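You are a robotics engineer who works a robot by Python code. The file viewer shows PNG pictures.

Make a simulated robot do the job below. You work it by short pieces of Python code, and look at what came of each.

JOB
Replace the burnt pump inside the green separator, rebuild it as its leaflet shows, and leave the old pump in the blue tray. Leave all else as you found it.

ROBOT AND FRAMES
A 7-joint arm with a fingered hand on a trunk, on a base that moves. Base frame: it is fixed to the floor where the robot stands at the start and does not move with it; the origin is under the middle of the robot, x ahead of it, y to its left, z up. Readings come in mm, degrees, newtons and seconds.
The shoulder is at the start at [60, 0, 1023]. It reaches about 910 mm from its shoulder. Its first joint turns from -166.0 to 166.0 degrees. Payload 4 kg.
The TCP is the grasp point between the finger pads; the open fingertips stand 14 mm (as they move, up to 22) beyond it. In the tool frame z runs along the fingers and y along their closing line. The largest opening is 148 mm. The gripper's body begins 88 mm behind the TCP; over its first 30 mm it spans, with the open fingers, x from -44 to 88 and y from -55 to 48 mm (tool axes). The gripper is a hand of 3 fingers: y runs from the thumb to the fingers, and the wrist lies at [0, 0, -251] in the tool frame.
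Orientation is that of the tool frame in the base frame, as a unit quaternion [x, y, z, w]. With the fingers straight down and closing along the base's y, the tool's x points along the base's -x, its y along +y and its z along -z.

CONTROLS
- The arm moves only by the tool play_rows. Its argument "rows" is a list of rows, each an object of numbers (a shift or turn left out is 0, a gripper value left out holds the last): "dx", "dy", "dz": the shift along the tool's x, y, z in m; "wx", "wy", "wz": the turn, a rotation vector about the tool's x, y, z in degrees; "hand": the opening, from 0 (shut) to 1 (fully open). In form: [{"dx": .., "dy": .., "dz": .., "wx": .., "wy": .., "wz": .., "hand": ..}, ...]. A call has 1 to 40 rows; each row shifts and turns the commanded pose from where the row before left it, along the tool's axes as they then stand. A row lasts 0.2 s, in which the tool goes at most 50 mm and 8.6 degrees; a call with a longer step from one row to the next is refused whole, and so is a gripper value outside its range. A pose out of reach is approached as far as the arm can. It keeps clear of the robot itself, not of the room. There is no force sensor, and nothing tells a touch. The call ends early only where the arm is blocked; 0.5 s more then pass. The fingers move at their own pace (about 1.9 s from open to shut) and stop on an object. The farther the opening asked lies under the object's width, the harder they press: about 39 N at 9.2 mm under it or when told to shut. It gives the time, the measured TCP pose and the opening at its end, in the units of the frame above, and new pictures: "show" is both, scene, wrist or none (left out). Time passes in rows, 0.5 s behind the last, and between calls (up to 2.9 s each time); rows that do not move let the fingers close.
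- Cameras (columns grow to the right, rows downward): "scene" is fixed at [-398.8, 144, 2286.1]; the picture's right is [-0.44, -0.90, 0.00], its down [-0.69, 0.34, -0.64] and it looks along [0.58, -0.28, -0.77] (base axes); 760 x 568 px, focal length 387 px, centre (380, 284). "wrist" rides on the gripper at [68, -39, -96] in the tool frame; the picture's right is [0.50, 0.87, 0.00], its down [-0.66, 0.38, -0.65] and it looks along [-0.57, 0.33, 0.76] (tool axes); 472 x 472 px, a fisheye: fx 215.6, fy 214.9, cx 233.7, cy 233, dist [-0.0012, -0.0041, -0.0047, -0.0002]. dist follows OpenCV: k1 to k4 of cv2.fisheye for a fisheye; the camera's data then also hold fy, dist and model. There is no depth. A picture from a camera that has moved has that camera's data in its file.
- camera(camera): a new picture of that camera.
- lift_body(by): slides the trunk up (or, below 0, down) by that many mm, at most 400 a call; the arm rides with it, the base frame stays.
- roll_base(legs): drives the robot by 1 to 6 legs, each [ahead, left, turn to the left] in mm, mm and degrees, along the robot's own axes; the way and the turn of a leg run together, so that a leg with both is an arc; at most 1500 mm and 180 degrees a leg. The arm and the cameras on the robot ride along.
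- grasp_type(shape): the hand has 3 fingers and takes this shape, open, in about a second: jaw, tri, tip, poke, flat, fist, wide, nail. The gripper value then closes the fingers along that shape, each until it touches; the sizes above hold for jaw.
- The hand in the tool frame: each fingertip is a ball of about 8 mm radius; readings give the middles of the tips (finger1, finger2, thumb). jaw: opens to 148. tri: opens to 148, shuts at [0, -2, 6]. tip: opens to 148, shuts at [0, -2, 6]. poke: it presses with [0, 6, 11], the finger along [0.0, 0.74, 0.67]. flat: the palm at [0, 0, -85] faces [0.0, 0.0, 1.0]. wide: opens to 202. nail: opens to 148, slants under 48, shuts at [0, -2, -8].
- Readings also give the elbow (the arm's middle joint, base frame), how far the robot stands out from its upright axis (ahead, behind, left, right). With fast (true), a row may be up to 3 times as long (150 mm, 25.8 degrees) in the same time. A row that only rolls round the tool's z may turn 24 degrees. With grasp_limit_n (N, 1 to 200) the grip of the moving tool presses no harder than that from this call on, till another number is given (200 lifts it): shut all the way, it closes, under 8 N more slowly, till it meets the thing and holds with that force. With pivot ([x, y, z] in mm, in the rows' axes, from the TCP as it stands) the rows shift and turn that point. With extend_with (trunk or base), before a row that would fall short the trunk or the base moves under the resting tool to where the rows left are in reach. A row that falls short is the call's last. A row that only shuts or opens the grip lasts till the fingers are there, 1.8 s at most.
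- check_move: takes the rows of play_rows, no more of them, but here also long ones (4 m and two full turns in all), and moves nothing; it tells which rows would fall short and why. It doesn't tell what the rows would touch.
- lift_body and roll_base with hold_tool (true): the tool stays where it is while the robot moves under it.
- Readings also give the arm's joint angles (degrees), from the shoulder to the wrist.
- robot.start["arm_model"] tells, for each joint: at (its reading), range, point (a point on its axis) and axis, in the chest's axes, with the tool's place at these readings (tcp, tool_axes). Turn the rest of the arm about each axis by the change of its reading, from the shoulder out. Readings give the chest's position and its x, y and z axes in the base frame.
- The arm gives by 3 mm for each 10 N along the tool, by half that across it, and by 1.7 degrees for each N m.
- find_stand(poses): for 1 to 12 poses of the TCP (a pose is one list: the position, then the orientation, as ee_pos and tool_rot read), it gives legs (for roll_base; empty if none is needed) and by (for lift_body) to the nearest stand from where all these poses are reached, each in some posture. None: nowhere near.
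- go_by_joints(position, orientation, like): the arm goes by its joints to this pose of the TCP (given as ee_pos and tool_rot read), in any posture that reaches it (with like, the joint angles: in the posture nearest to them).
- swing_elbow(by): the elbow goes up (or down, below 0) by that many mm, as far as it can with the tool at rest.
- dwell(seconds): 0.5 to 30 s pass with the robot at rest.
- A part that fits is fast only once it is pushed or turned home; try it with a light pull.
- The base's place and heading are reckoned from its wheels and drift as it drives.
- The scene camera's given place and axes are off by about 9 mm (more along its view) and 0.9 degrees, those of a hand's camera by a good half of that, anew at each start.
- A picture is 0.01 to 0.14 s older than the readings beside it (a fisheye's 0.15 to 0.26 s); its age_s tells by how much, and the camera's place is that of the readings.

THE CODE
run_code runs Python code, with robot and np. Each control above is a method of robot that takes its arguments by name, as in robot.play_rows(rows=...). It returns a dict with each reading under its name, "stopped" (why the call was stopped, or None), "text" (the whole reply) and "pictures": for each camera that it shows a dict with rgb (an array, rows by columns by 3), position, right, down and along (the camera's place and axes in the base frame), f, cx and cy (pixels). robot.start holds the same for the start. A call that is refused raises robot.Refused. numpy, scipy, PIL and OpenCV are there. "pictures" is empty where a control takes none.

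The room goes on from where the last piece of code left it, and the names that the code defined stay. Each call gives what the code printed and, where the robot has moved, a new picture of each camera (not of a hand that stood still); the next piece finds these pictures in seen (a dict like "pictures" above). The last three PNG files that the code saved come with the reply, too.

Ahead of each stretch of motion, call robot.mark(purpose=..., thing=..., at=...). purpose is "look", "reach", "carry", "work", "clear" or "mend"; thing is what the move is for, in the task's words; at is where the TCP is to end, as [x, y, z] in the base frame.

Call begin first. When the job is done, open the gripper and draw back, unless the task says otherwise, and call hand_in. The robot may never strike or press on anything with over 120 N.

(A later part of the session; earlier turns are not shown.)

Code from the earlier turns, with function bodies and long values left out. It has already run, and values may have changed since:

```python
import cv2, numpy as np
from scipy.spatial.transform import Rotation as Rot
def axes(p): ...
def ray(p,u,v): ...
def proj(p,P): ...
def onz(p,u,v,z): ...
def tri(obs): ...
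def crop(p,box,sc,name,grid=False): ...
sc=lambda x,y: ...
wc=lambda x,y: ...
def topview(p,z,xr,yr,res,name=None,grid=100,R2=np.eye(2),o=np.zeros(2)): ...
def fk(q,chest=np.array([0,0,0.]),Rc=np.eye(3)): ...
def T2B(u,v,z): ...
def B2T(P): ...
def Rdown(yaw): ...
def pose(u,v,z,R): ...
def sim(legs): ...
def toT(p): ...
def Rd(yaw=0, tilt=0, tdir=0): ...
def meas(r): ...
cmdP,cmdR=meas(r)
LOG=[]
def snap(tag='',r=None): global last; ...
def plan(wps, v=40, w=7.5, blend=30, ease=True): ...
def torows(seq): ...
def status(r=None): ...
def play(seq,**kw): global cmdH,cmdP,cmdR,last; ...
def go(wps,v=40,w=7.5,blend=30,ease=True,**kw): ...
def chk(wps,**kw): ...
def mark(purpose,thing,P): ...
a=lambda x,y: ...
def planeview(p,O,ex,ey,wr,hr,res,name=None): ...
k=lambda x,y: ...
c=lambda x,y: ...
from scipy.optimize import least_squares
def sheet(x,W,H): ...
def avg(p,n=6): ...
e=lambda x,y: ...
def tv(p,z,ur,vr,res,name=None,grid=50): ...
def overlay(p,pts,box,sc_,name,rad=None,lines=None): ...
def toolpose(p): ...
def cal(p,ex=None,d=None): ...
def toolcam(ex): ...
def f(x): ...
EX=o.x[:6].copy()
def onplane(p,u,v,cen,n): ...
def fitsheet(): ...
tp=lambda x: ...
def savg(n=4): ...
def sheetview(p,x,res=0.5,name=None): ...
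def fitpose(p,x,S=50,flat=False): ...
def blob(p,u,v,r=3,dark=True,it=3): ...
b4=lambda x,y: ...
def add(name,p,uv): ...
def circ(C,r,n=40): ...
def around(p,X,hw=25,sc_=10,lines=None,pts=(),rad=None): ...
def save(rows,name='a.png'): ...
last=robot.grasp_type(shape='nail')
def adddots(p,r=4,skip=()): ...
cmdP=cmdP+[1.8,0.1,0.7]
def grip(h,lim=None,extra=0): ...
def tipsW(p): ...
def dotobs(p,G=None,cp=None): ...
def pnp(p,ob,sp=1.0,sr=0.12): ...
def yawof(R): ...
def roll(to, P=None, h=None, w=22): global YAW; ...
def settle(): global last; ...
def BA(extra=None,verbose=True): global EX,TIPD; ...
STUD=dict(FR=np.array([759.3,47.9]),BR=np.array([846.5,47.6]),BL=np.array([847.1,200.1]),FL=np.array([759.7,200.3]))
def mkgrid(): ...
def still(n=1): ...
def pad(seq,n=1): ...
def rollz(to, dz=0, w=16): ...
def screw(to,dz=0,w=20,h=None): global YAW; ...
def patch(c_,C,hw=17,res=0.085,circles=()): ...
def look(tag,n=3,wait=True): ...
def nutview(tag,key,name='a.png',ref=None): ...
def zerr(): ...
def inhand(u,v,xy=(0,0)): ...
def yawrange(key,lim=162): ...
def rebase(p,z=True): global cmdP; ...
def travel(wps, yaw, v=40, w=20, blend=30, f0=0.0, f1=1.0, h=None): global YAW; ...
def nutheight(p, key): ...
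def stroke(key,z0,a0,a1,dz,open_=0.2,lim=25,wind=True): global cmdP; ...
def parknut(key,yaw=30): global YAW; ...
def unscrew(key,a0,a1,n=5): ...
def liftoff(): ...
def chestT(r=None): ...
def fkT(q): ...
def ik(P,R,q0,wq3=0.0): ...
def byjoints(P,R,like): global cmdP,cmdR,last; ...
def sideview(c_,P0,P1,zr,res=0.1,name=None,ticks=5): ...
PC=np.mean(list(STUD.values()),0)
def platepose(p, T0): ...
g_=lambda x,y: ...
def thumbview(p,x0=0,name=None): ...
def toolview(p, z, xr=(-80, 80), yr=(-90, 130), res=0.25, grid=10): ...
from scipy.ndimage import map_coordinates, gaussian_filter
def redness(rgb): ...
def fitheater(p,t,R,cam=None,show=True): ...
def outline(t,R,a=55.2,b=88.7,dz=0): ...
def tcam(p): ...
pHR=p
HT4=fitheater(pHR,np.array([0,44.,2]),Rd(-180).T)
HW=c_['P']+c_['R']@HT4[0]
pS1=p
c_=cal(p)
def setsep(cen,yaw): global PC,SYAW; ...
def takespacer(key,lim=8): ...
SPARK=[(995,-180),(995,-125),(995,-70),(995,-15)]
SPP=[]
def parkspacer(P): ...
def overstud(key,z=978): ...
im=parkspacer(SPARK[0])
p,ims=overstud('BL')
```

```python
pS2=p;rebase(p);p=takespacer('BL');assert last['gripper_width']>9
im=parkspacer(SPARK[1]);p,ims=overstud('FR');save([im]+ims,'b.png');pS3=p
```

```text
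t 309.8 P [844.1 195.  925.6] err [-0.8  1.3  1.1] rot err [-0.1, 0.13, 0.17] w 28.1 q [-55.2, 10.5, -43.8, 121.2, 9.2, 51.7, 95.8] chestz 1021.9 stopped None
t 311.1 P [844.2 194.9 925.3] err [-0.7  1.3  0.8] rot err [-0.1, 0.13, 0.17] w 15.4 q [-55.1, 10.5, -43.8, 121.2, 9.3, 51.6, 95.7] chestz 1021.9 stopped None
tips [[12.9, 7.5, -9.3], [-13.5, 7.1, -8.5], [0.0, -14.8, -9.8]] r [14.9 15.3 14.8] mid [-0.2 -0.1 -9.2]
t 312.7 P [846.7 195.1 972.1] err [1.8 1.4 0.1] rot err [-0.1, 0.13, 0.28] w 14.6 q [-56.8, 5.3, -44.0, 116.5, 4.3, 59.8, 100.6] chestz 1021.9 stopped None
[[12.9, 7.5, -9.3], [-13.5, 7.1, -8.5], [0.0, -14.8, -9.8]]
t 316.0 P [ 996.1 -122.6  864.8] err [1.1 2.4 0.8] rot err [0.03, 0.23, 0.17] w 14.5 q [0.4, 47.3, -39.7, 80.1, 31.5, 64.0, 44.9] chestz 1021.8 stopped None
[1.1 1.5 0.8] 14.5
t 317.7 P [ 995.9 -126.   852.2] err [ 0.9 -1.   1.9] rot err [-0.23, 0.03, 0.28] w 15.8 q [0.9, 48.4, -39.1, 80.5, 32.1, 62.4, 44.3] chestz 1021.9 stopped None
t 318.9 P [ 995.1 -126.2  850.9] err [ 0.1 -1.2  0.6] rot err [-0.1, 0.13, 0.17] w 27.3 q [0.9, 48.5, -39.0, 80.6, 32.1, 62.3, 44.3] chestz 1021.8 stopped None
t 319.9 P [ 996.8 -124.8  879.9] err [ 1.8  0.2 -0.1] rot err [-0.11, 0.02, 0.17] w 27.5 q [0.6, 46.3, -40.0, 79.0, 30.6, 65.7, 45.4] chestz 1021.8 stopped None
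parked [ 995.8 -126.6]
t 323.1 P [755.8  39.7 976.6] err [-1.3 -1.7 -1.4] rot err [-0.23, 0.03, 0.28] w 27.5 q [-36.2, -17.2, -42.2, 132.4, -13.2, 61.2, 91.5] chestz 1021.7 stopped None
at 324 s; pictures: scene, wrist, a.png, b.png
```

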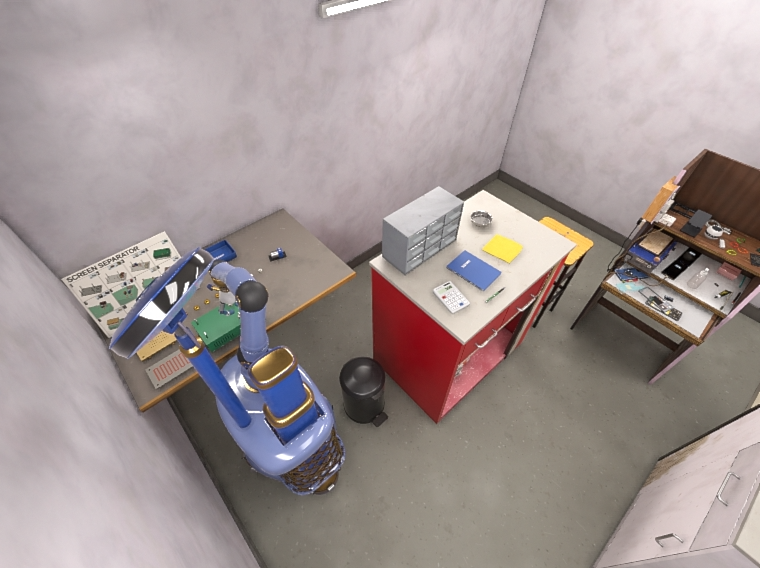

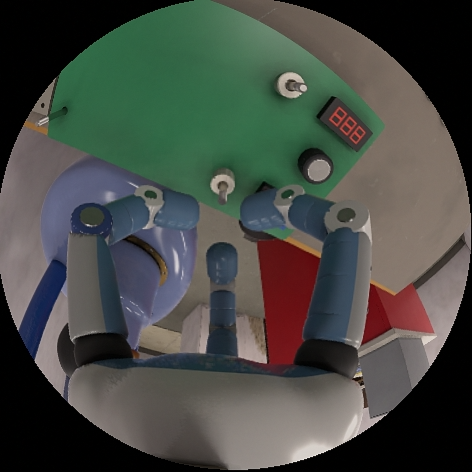

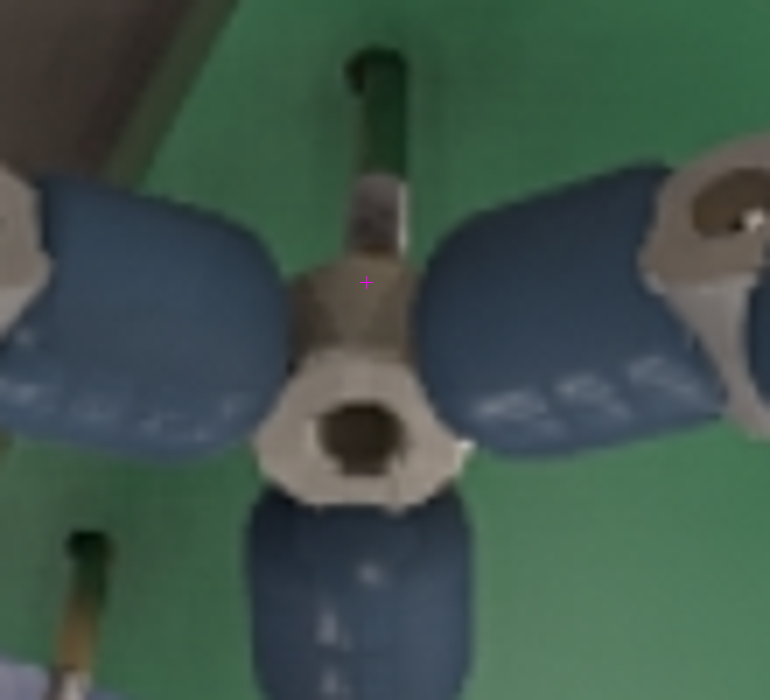

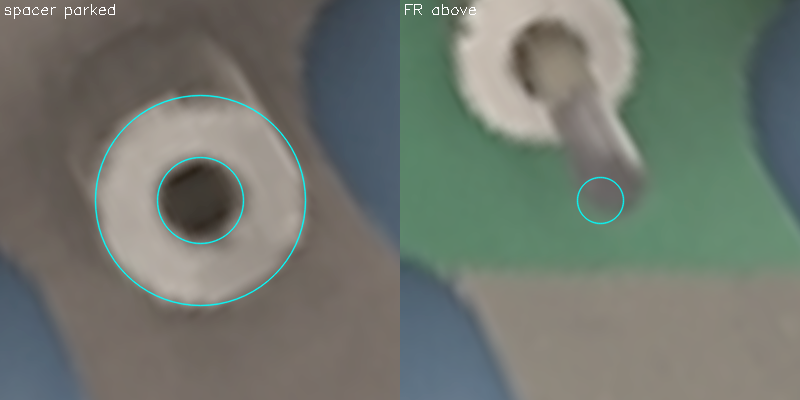

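```python
STUD['FR']=STUD['FR']+[0.3,-0.8]
cmdP=cmdP+0.5*(cal(pS3)['P']-cmdP)
p=takespacer('FR');assert last['gripper_width']>9
im=parkspacer(SPARK[2]);p,ims=overstud('BR');save([im]+ims,'b.png');pS4=p
```

```text
t 325.1 P [756.7  40.6 924.6] err [-0.7  0.1  0.1] rot err [-0.1, 0.13, 0.17] w 27.5 q [-36.5, -10.0, -46.5, 138.1, -9.6, 49.4, 86.5] chestz 1021.7 stopped None
t 326.2 P [756.8  40.5 924.9] err [-0.6 -0.   0.4] rot err [-0.1, 0.13, 0.17] w 15.1 q [-36.5, -10.1, -46.4, 138.1, -9.6, 49.4, 86.6] chestz 1021.7 stopped None
tips [[12.8, 6.0, -8.2], [-11.9, 7.2, -8.5], [-0.2, -16.4, -8.2]] r [14.1 13.9 16.4] mid [ 0.2 -1.1 -8.3]
t 327.9 P [757.1  40.  972.8] err [-0.3 -0.5  0.8] rot err [-0.1, 0.13, 0.17] w 14.7 q [-34.6, -16.3, -41.3, 132.7, -12.3, 60.3, 90.4] chestz 1021.7 stopped None
[[13.1, 7.8, -8.5], [-11.9, 7.2, -8.5], [-0.3, -15.2, -9.2]]
t 331.0 P [996.2 -72.6 863.5] err [ 1.2 -2.6 -0.5] rot err [-0.1, 0.13, 0.28] w 13.4 q [-7.2, 45.0, -41.3, 85.7, 32.0, 61.6, 48.5] chestz 1022.9 stopped None
[ 1.3 -1.7 -0.2] 13.7
t 332.5 P [992.7 -70.3 851.8] err [-2.3 -0.3  1.5] rot err [-0.1, 0.13, 0.28] w 13.7 q [-7.5, 45.4, -40.8, 87.4, 32.5, 59.6, 48.1] chestz 1023.0 stopped None
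t 333.9 P [992.7 -70.3 851.3] err [-2.3 -0.3  1. ] rot err [-0.1, 0.13, 0.17] w 27.8 q [-7.4, 45.4, -40.7, 87.4, 32.6, 59.6, 48.1] chestz 1022.9 stopped None
t 334.9 P [994.5 -67.9 882. ] err [-0.5  2.1  2. ] rot err [-0.11, 0.02, 0.28] w 28.2 q [-8.1, 43.0, -41.9, 85.9, 30.7, 63.0, 49.4] chestz 1022.9 stopped None
parked [994.2 -70.1]
t 337.5 P [843.2  41.7 978.5] err [-1.3  0.5  0.5] rot err [-0.11, 0.02, 0.17] w 28.2 q [-41.8, 3.3, -53.5, 117.6, 3.0, 60.5, 76.6] chestz 1022.6 stopped None
at 338 s; pictures: scene, wrist, a.png, b.png
```

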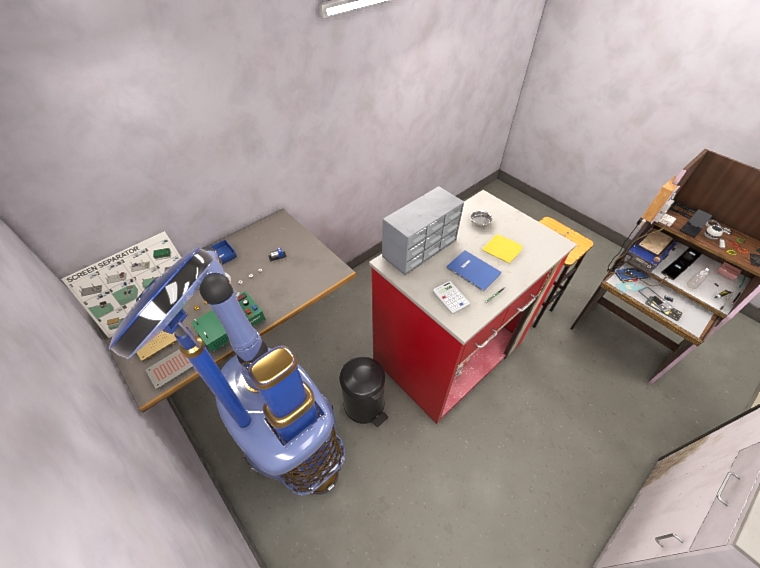

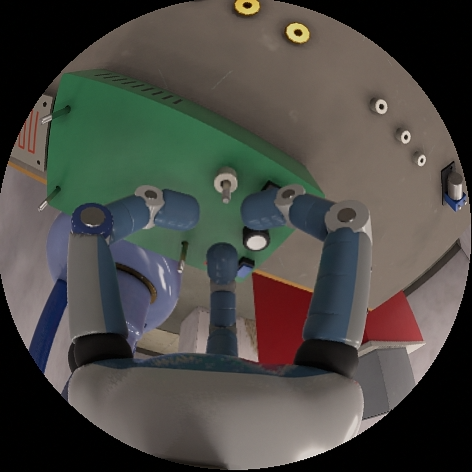

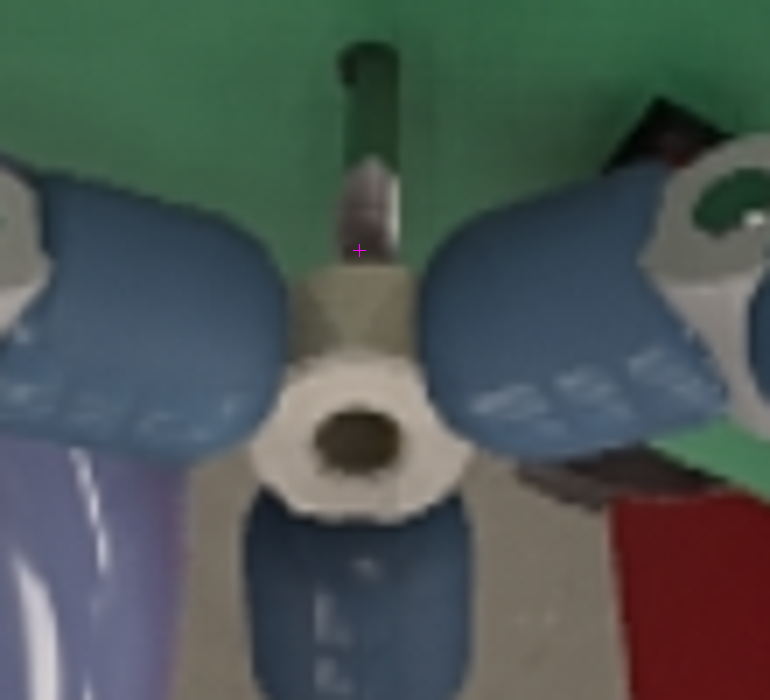

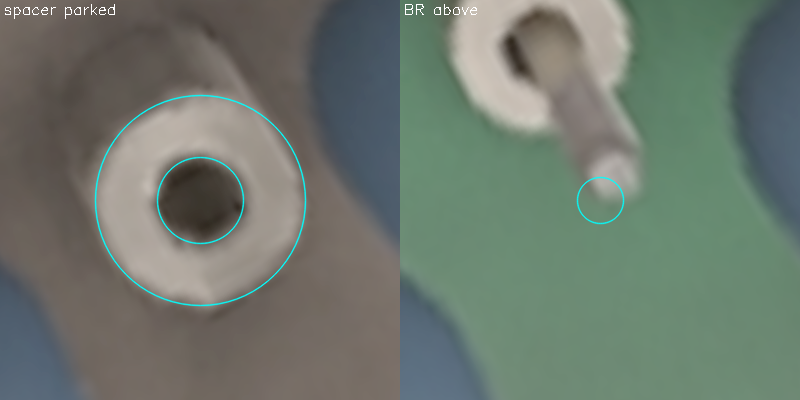

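```python
STUD['BR']=STUD['BR']+[1.4,-0.9]
cmdP=cmdP+0.7*(cal(pS4)['P']-cmdP)
p=takespacer('BR');assert last['gripper_width']>9
im=parkspacer(SPARK[3]);save([im],'b.png');pS5=LOG[-1]
```

```text
t 339.4 P [845.7  41.4 925.8] err [-0.2  1.2  1.3] rot err [-0.1, 0.13, 0.17] w 28.2 q [-37.8, 10.4, -52.0, 122.3, 10.4, 51.8, 69.5] chestz 1022.6 stopped None
t 340.7 P [845.6  41.5 926.1] err [-0.3  1.3  1.6] rot err [-0.1, 0.13, 0.17] w 14.0 q [-37.8, 10.4, -52.0, 122.4, 10.4, 51.8, 69.5] chestz 1022.6 stopped None
tips [[12.7, 7.7, -8.3], [-12.1, 7.0, -9.2], [-0.3, -14.8, -9.3]] r [14.9 14.  14.8] mid [ 0.1 -0.  -8.9]
t 342.3 P [845.5  41.2 972.7] err [-0.4  1.   0.7] rot err [-0.11, 0.02, 0.17] w 14.1 q [-40.5, 4.4, -52.5, 117.9, 4.0, 59.6, 75.7] chestz 1022.6 stopped None
[[12.7, 7.7, -8.3], [-12.1, 7.0, -9.2], [-0.3, -14.8, -9.3]]
t 344.8 P [996.1 -15.4 862.8] err [ 1.1 -0.4 -1.2] rot err [0.03, 0.23, 0.17] w 13.9 q [-15.2, 42.7, -42.4, 90.3, 31.9, 59.8, 53.6] chestz 1023.0 stopped None
[0.8 0.2 0.3] 14.7
t 346.6 P [994.6 -15.2 853.2] err [-0.4 -0.2  2.9] rot err [0.0, 0.0, 0.04] w 15.6 q [-14.9, 43.3, -41.7, 91.4, 32.5, 57.9, 53.0] chestz 1023.1 stopped None
t 347.8 P [994.9 -14.6 849.7] err [-0.1  0.4 -0.6] rot err [0.02, 0.11, 0.04] w 26.5 q [-14.9, 43.5, -41.6, 91.5, 32.6, 57.8, 53.0] chestz 1023.0 stopped None
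t 348.9 P [994.3 -14.2 881. ] err [-0.7  0.8  1. ] rot err [0.0, 0.0, 0.04] w 27.5 q [-15.7, 40.9, -43.0, 90.2, 30.6, 61.2, 54.4] chestz 1023.0 stopped None
parked [993.3 -15.4]
at 349 s; pictures: scene, wrist, a.png, b.png
```

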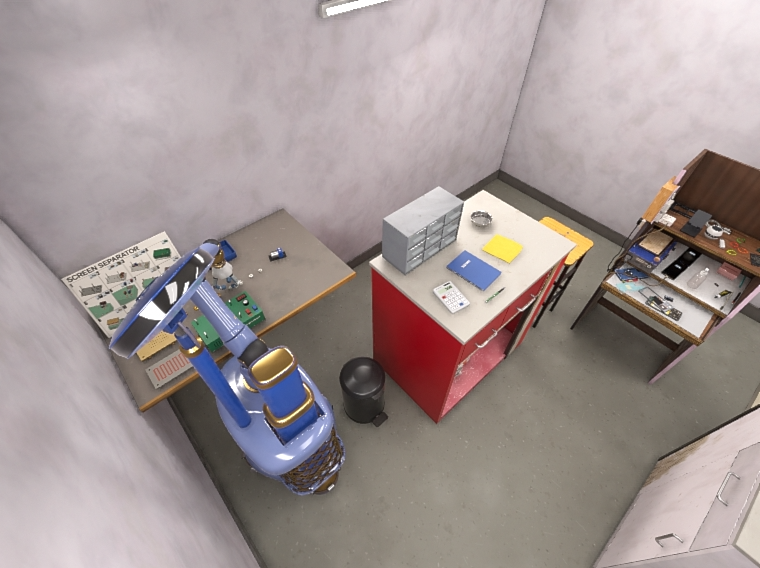

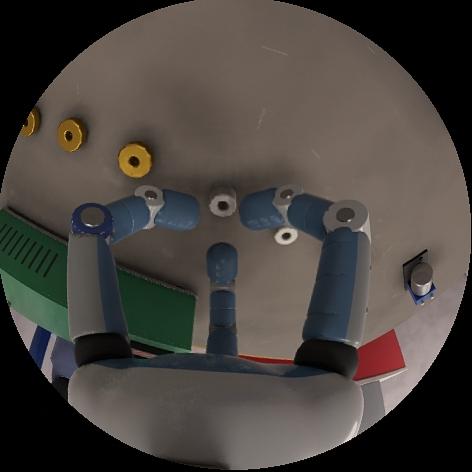

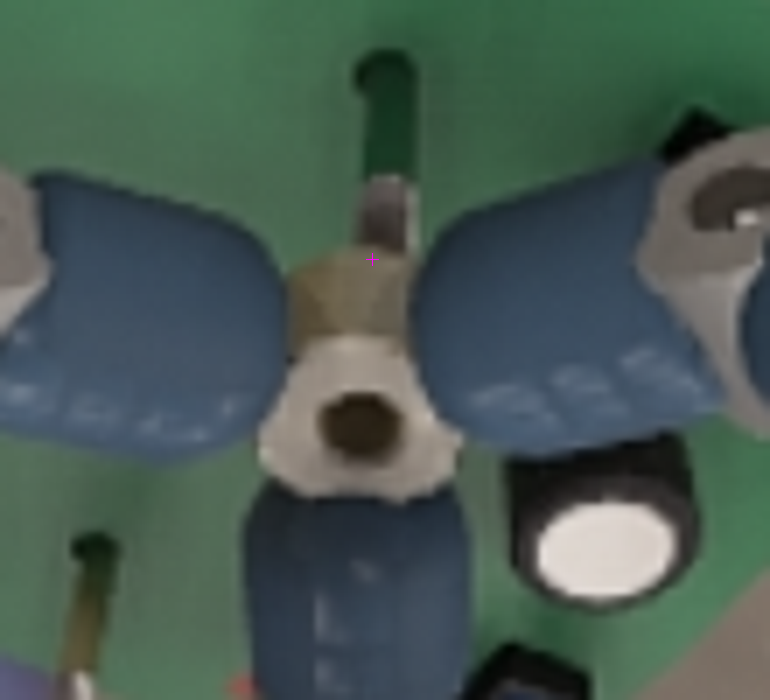

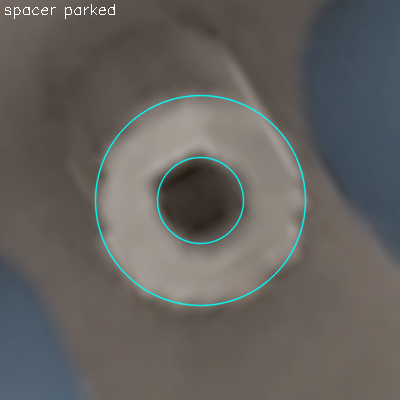

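```python
G3=np.array([801.3,125.0,903.])
mark('reach','cover',G3+[0,0,60])
go([([990,-10,930],),([930,35,1000],),([*G3[:2],1000],)],v=40,blend=30)
last=robot.grasp_type(shape='wide');cmdH=1.0;print(last['fingertips'],last['gripper_width'])
go([([*G3[:2],955],)],v=20)
p=look('cover above');pCA=p;c_=cal(p);print(last['fingertips'],c_['P']-cmdP)
tv(c_,923,(700,900),(-60,240),0.22,'b.png',grid=10);save([thumbview(p,9)])
```

```text
t 351.6 P [798.5 125.6 999.5] err [-2.8  0.6 -0.5] rot err [-0.13, -0.1, 0.17] w 27.8 q [-54.5, -11.1, -44.7, 123.7, -8.8, 64.3, 103.9] chestz 1022.6 stopped None
[[93.0, 54.7, -9.6], [-94.9, 54.9, -10.7], [0.3, -107.1, -12.8]] 199.8
t 353.8 P [799.1 125.5 955.6] err [-2.2  0.5  0.6] rot err [0.02, 0.11, 0.04] w 200.6 q [-53.8, -5.9, -46.9, 128.6, -5.2, 55.6, 99.8] chestz 1022.6 stopped None
[[93.0, 54.7, -9.6], [-95.3, 55.3, -11.7], [0.2, -108.8, -14.3]] [-2.2  0.8  0.2]
at 354 s; pictures: scene, wrist, b.png, a.png
```

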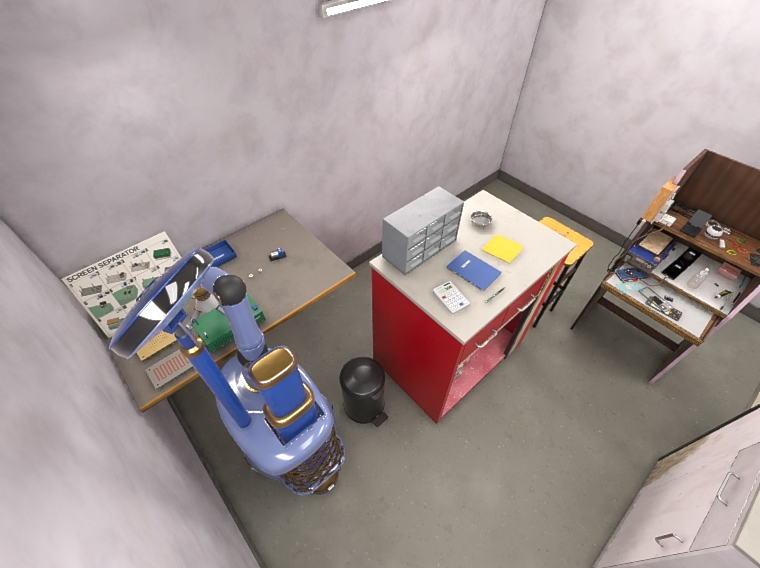

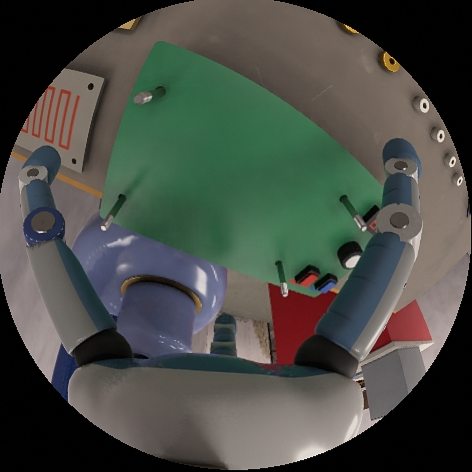

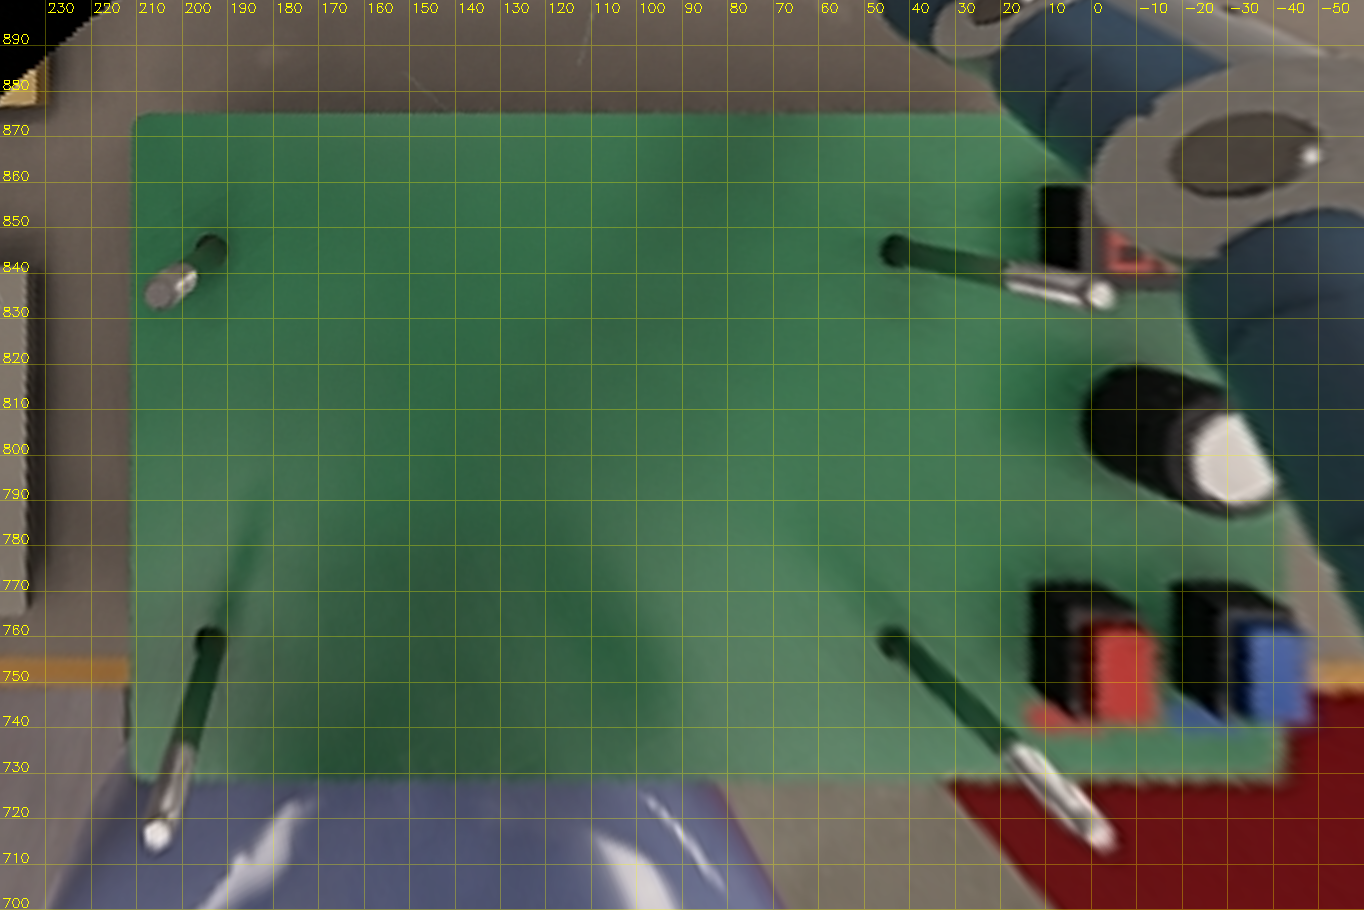

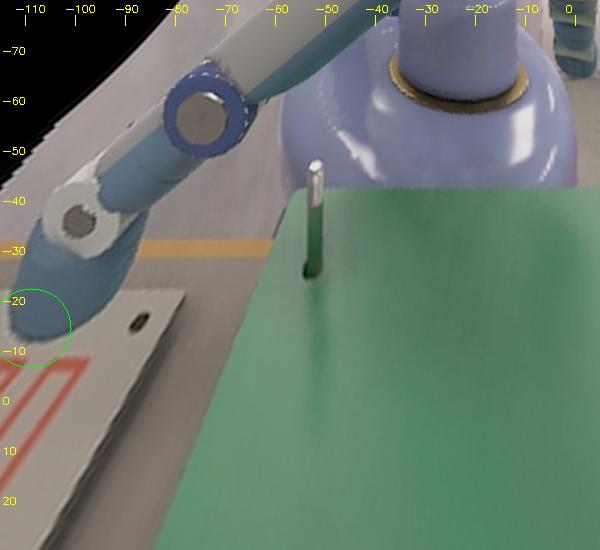

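```python
cmdP=cmdP+0.8*(cal(pCA)['P']-cmdP)
G3=np.array([801.6,125.2,910.])
mark('reach','cover',G3)
go([([*G3[:2],940],None,0.92),(G3,None,0.92)],v=12,blend=5)
p=look('cover straddle');pCS=p;c_=cal(p);print(last['fingertips'],c_['P']-cmdP)
save([thumbview(p,9),thumbview(p,4)])
```

```text
t 355.7 P [800.8 125.9 910.4] err [-0.8  0.7  0.4] rot err [0.02, 0.11, 0.04] w 185.2 q [-52.3, 1.5, -48.4, 132.9, 1.5, 46.2, 92.6] chestz 1022.6 stopped None
[[86.4, 51.2, -5.9], [-87.7, 51.3, -7.5], [0.3, -100.4, -6.7]] [-0.9  0.9 -0.2]
at 356 s; pictures: scene, wrist, a.png
```

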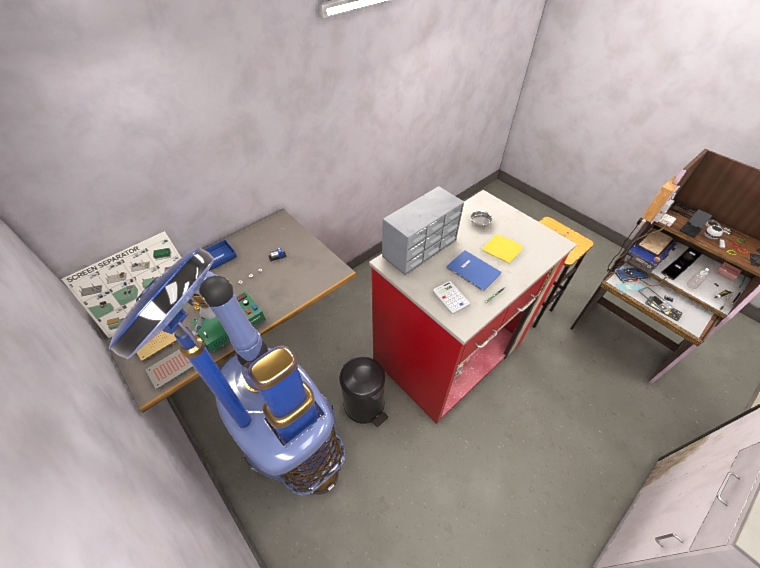

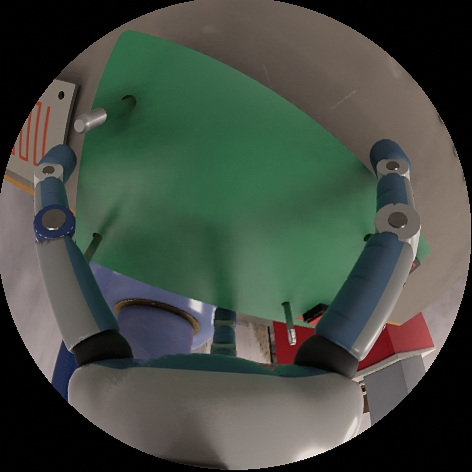

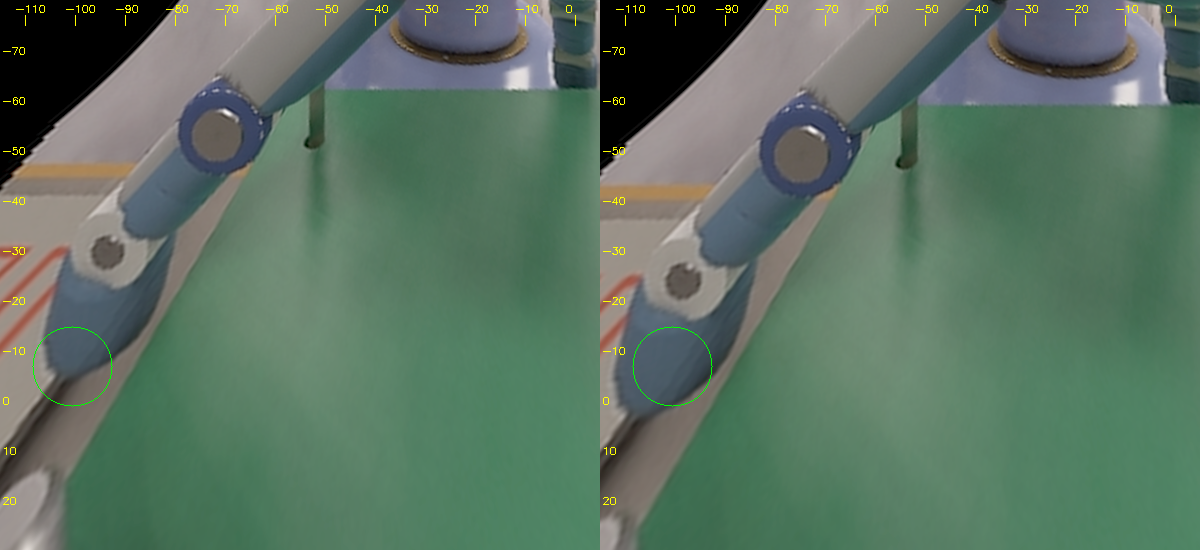

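```python
def greenness(rgb):
    a=rgb.astype(np.float32);return (a[...,1]-np.maximum(a[...,0],a[...,2]))/(a.sum(-1)/3+10)
CW,CL=73.6,128.0   # half sizes; local frame: origin top centre, a along u, b along v
def edgefit(p,t,R,feat,edges,cam=None,free=(0,1,2,3,4,5),sr=(8,4,2.5),show='edge',prior=None,thr=0.04):
    cam=cam or toolcam(EX);im=gaussian_filter(feat,0.6);blue=cv2.dilate((p['rgb'][...,2].astype(int)>p['rgb'][...,1]+6).astype(np.uint8),np.ones((3,3)))
    X=np.array([e[0] for e in edges],float);Nn=np.array([e[1] for e in edges],float)
    for s_ in sr:
        uv=proj(cam,t+X@R.T);tg=np.cross(Nn,[0,0,1.]);tv_=proj(cam,t+(X+tg*.5)@R.T)-uv;n2=np.c_[-tv_[:,1],tv_[:,0]];n2/=np.linalg.norm(n2,axis=1)[:,None]
        n2*=np.sign(((proj(cam,t+(X+Nn*.5)@R.T)-uv)*n2).sum(1))[:,None]
        ks=np.arange(-s_,s_+.01,0.25);S=uv[:,None]+n2[:,None]*ks[None,:,None];val=map_coordinates(im,[S[...,1],S[...,0]],order=3,mode='nearest')
        g=-np.gradient(val,axis=1)*4;j=g.argmax(1);mx=g.max(1);w=np.maximum(g-0.5*mx[:,None],0)*(abs(ks[None]-ks[j][:,None])<2);off=(w*ks).sum(1)/np.maximum(w.sum(1),1e-9)
        ok=(mx>thr)&(j>0)&(j<len(ks)-1)&(np.hypot(*(uv-233).T)<228);U=uv+n2*off[:,None]
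        def f(z):
            d=np.zeros(6);d[list(free)]=z
            r=((proj(cam,t+d[:3]+X[ok]@(Rot.from_rotvec(d[3:],degrees=True).as_matrix()@R).T)-U[ok])*n2[ok]).sum(1);return np.r_[r,z*0.01]
        o=least_squares(f,np.zeros(len(free)),loss='cauchy',f_scale=0.5);d=np.zeros(6);d[list(free)]=o.x;t=t+d[:3];R=Rot.from_rotvec(d[3:],degrees=True).as_matrix()@R
    if show: print(show,int(ok.sum()),np.round(t,2).tolist(),np.round(Rot.from_matrix(R@Rd(-180) if cam['position'][2]<0 else R).as_rotvec(degrees=True),2).tolist(),'med',np.round(np.median(abs(o.fun)),2))
    return t,R
CE=[((CW,b,0),(1,0,0)) for b in np.arange(10,122,3)]+[((-CW,b,0),(-1,0,0)) for b in np.arange(-122,122,3)]+[((a_,CL,0),(0,1,0)) for a_ in np.arange(-68,68,3)]
def fitcover(p,T,**kw): return edgefit(p,*T,greenness(p['rgb']),CE,show='cover',**kw)
c_=cal(pCS);TC0=fitcover(pCS,(c_['R'].T@(np.array([801.6,83.3,923])-c_['P']),c_['R'].T))
grip(0,25)
pCG=look('cover grip');TC1=fitcover(pCG,TC0);print(last['fingertips'],cal(pCG)['P']-cmdP)
overlay(tcam(pCG),[],(0,0,472,400),3,'a.png',lines=[outline(*TC1,CW,CL)]);
```

```text
cover 157 [1.98, 42.25, -12.3] [-0.33, -0.08, 0.14] med 0.12
t 357.5 P [801.7 128.3 912.5] err [0.1 3.1 2.5] rot err [-0.11, 0.02, 0.17] w 173.6 q [-52.6, 1.1, -48.2, 132.7, 1.1, 46.5, 93.5] chestz 1022.4 stopped None
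tips [[81.5, 42.2, -1.9], [-78.1, 40.1, 0.3], [0.6, -87.9, 1.2]] r [91.8 87.8 87.9] mid [ 1.3 -1.9 -0.1]
cover 129 [2.18, 48.42, -14.78] [-0.33, 3.55, 0.03] med 0.13
[[82.1, 42.7, -2.0], [-78.9, 40.8, 0.1], [0.6, -87.9, 1.2]] [-1.   2.8  2.2]
at 358 s; pictures: scene, wrist, a.png
```

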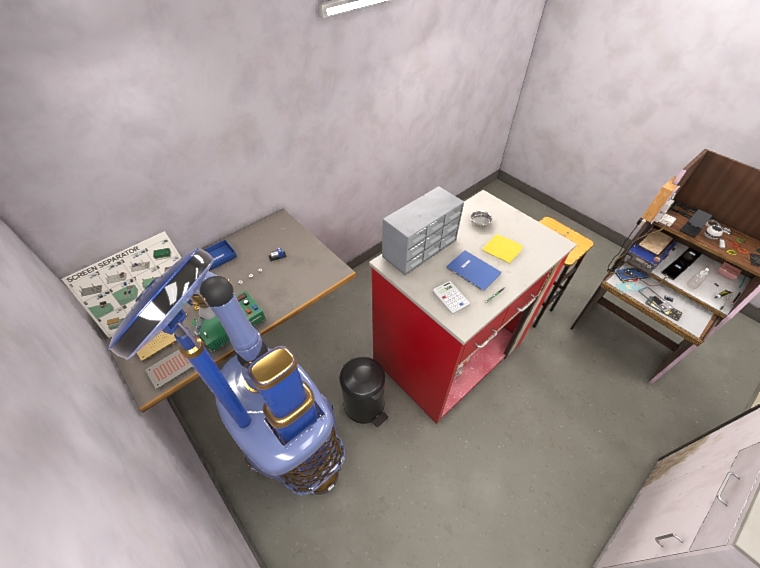

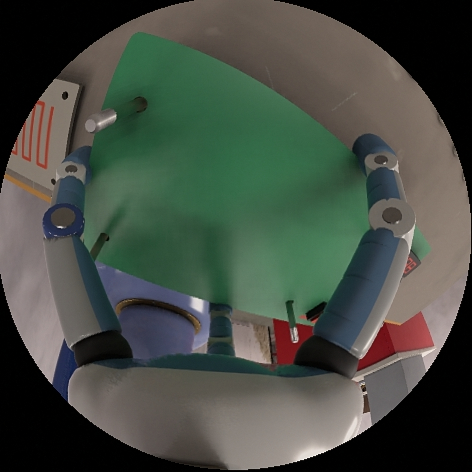

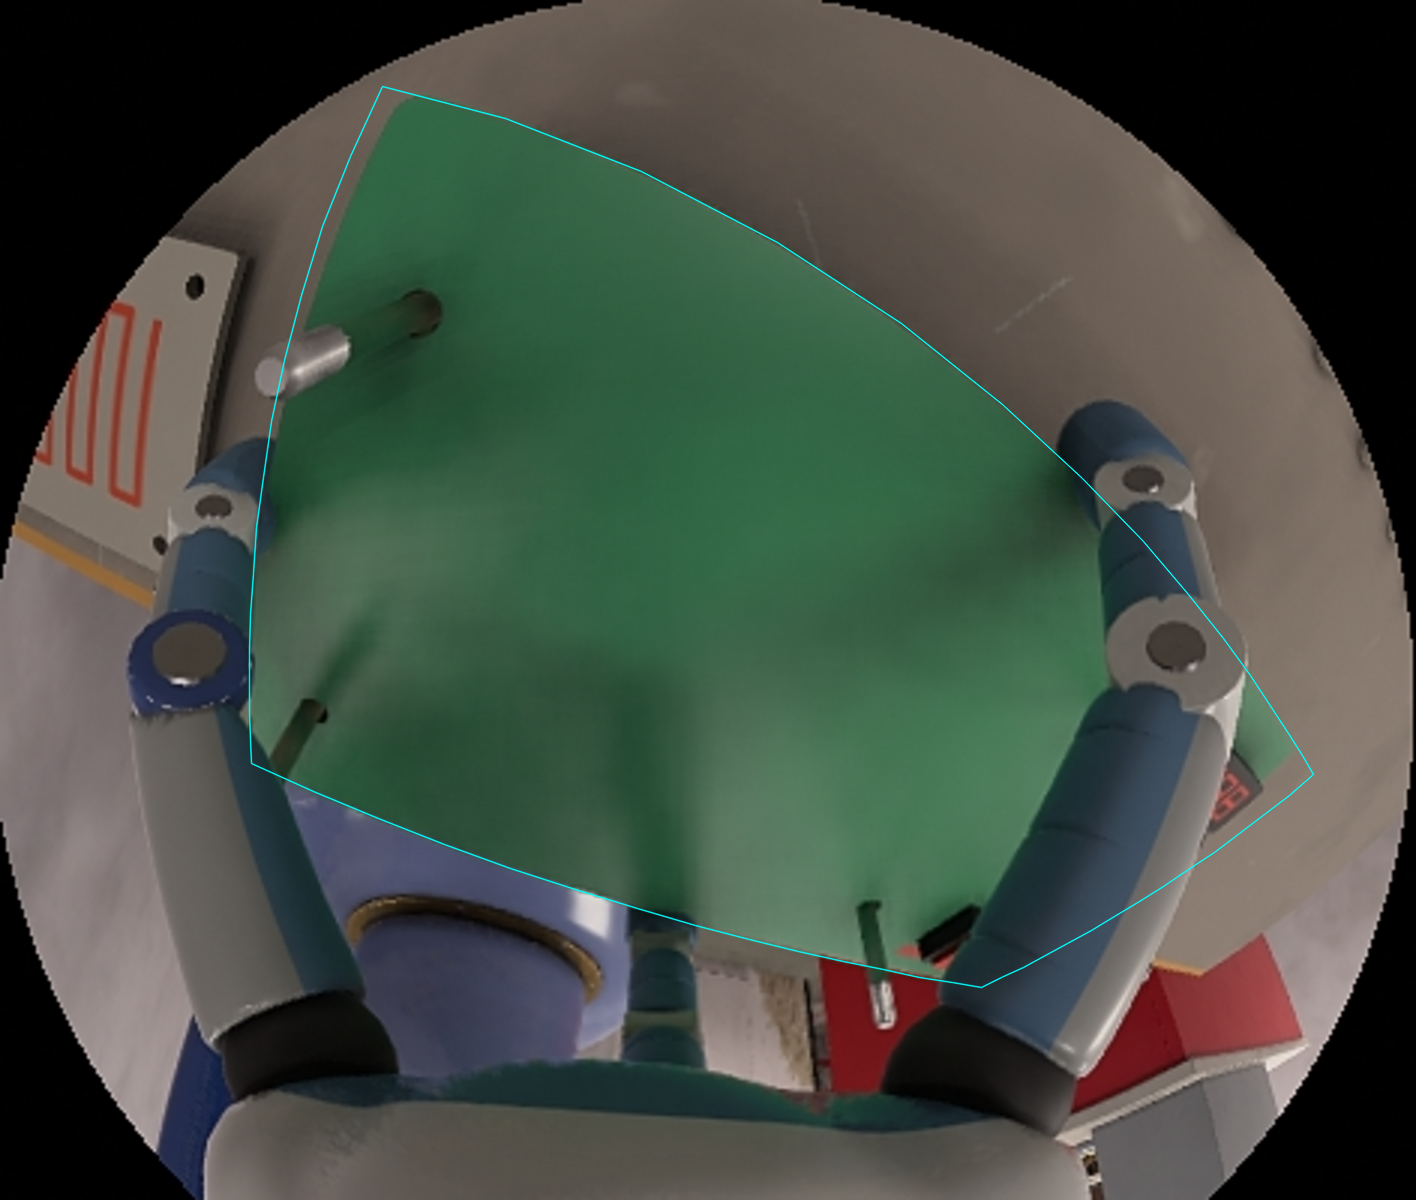

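```python
TC1=fitcover(pCG,(TC0[0]+[0,7,2],TC0[1]),sr=(5,3,2.5))
mark('carry','cover',cmdP+[0,5,18])
go([(cmdP+[0,4.5,4],),(cmdP+[0,5,18],)],v=4,blend=2);print(last['fingertips'])
p=look('cover up 1');pC1=p;TC2=fitcover(p,(TC1[0]+[0,2,2],TC1[1]));print(last['fingertips'],cal(p)['P']-cmdP)
overlay(tcam(p),[],(0,0,472,400),3,'a.png',lines=[outline(*TC2,CW,CL)]);
```

```text
cover 149 [2.42, 47.18, -10.61] [-0.3, 0.26, 0.1] med 0.12
t 359.8 P [799.5 131.2 928.2] err [-2.1  1.   0.2] rot err [-0.53, -0.5, -0.07] w 148.1 q [-53.3, -2.1, -46.7, 131.7, -2.7, 49.3, 98.3] chestz 1022.4 stopped None
[[75.2, 40.8, 2.0], [-77.5, 38.6, 2.2], [-0.1, -85.1, 2.8]]
cover 150 [4.18, 49.75, 0.22] [0.17, -4.84, -0.1] med 0.13
[[75.2, 40.8, 2.0], [-75.4, 39.1, 1.6], [-0.1, -85.1, 2.8]] [-2.   1.6 -0.1]
at 360 s; pictures: scene, wrist, a.png
```

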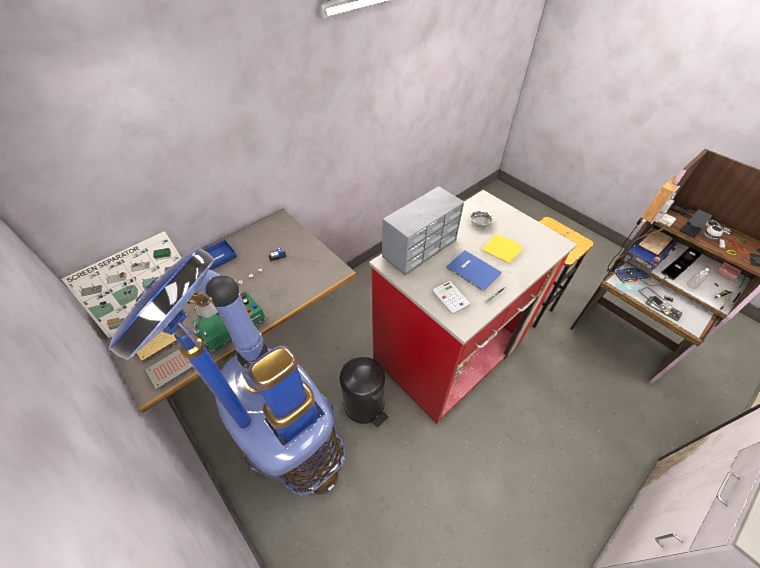

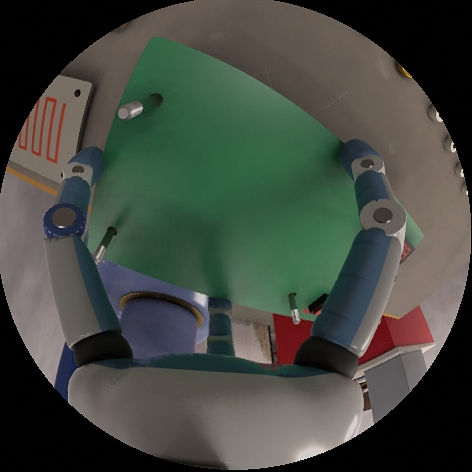

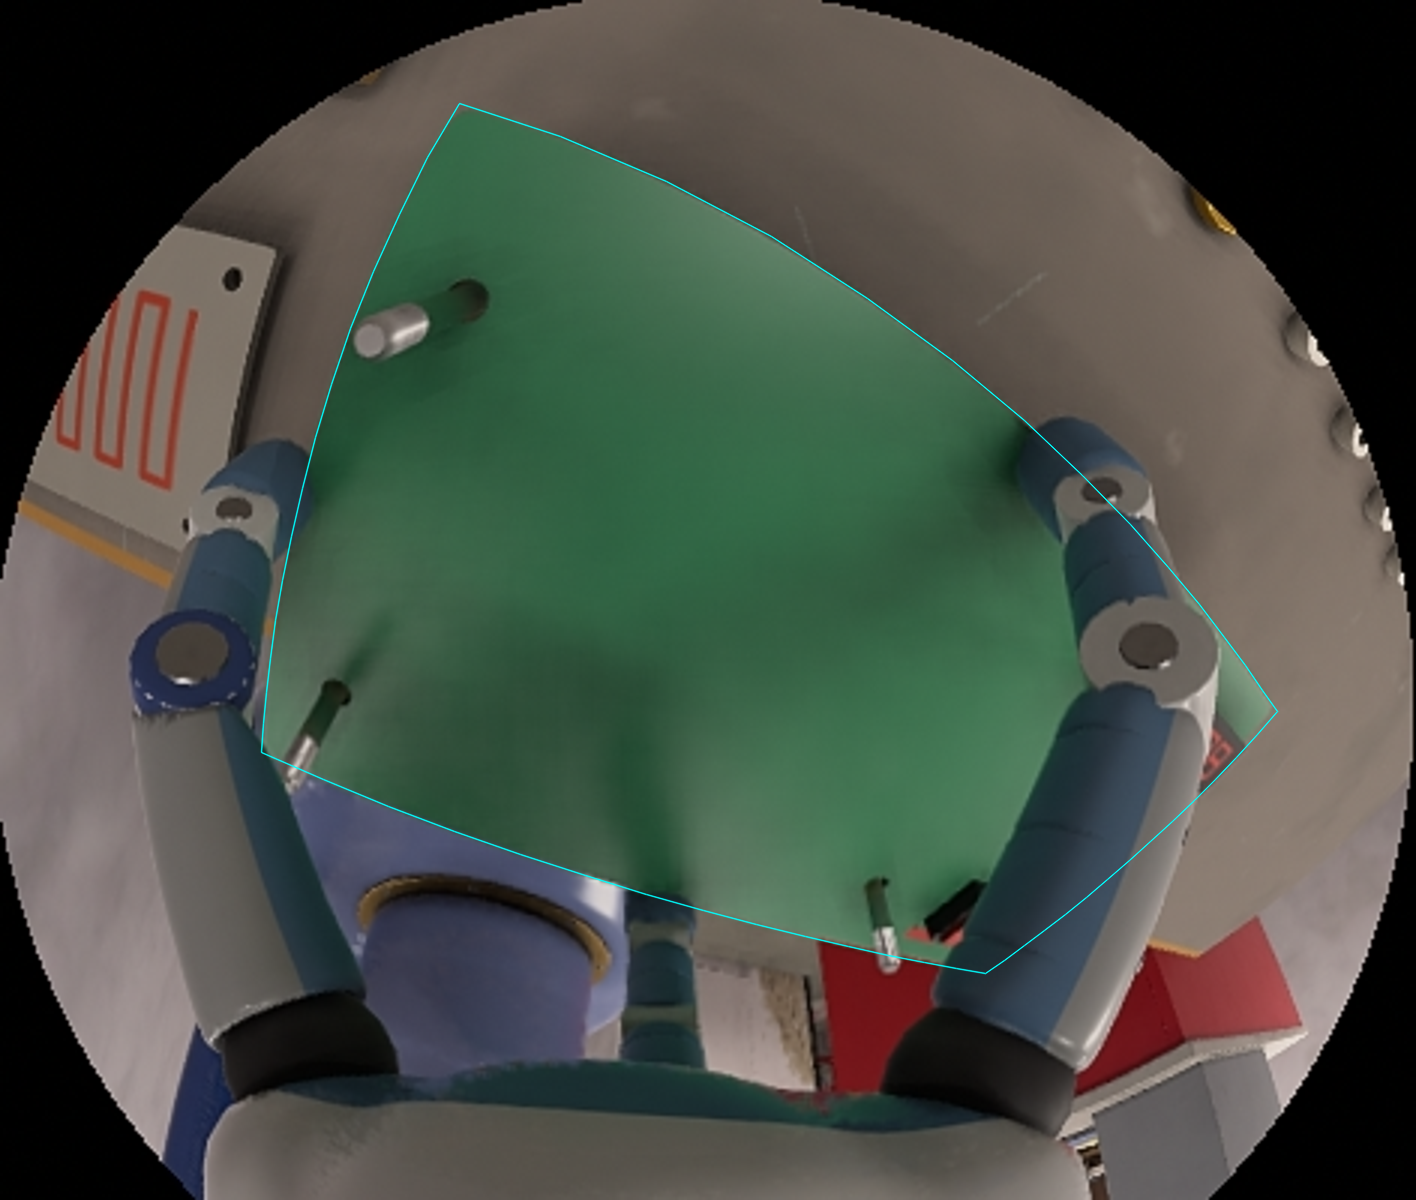

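```python
h3=lambda x,y:(x/3-.5,y/3-.5)
def studinfo(p,T,hole,top,loc):
    tc=toolcam(EX);t,R=T;n=R[:,2];H=onplane(tc,*hole,t,n);Hl=R.T@(H-t)
    o,d=ray(tc,*top)
    c_=cal(p);res=[]
    for nm,ax in (('along cover normal',n),('world vertical',c_['R'].T@[0,0,1.])):
        A=np.c_[ax,-d];x,*_=np.linalg.lstsq(A,o-H,rcond=None);X=H+ax*x[0];res.append((nm,round(x[0],1),'miss',round(np.linalg.norm(A@x-(o-H)),2),np.round(c_['P']+c_['R']@X,1).tolist()))
    print(loc,'hole local',Hl,res)
for p,T,L_ in [(pCG,TC1,[((420,313),(268,378),'BL'),((871,906),(884,1022),'FR')]),(pC1,TC2,[((468,299),(370,341),'BL'),((335,692),(292,779),'FL'),((878,884),(890,966),'FR')])]:
    for h_,t_,k_ in L_: studinfo(p,T,h3(*h_),h3(*t_),k_)
save([thumbview(q,9) for q in (pCG,pC1)]);crop(savg(),(180,270,290,370),9,'b.png');
```

```text
BL hole local [ 43.1 110.    0. ] [('along cover normal', np.float64(38.0), 'miss', np.float64(0.24), [846.1, 191.1, 960.5]), ('world vertical', np.float64(38.4), 'miss', np.float64(0.23), [846.3, 190.8, 960.9])]
FR hole local [-41.8 -39.8   0. ] [('along cover normal', np.float64(35.2), 'miss', np.float64(1.63), [760.9, 41.3, 958.0]), ('world vertical', np.float64(35.2), 'miss', np.float64(1.9), [761.1, 41.1, 958.0])]
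BL hole local [ 43.2 110.1   0. ] [('along cover normal', np.float64(39.2), 'miss', np.float64(2.81), [849.8, 192.3, 963.3]), ('world vertical', np.float64(36.4), 'miss', np.float64(0.35), [846.7, 192.1, 960.6])]
FL hole local [-43.7 110.7   0. ] [('along cover normal', np.float64(26.9), 'miss', np.float64(1.35), [762.2, 192.9, 957.7]), ('world vertical', np.float64(25.6), 'miss', np.float64(0.71), [760.1, 192.8, 956.4])]
FR hole local [-42.4 -40.2   0. ] [('along cover normal', np.float64(27.0), 'miss', np.float64(2.84), [763.5, 42.0, 958.6]), ('world vertical', np.float64(26.5), 'miss', np.float64(1.38), [761.4, 41.9, 958.1])]
at 360 s; pictures: a.png, b.png
```

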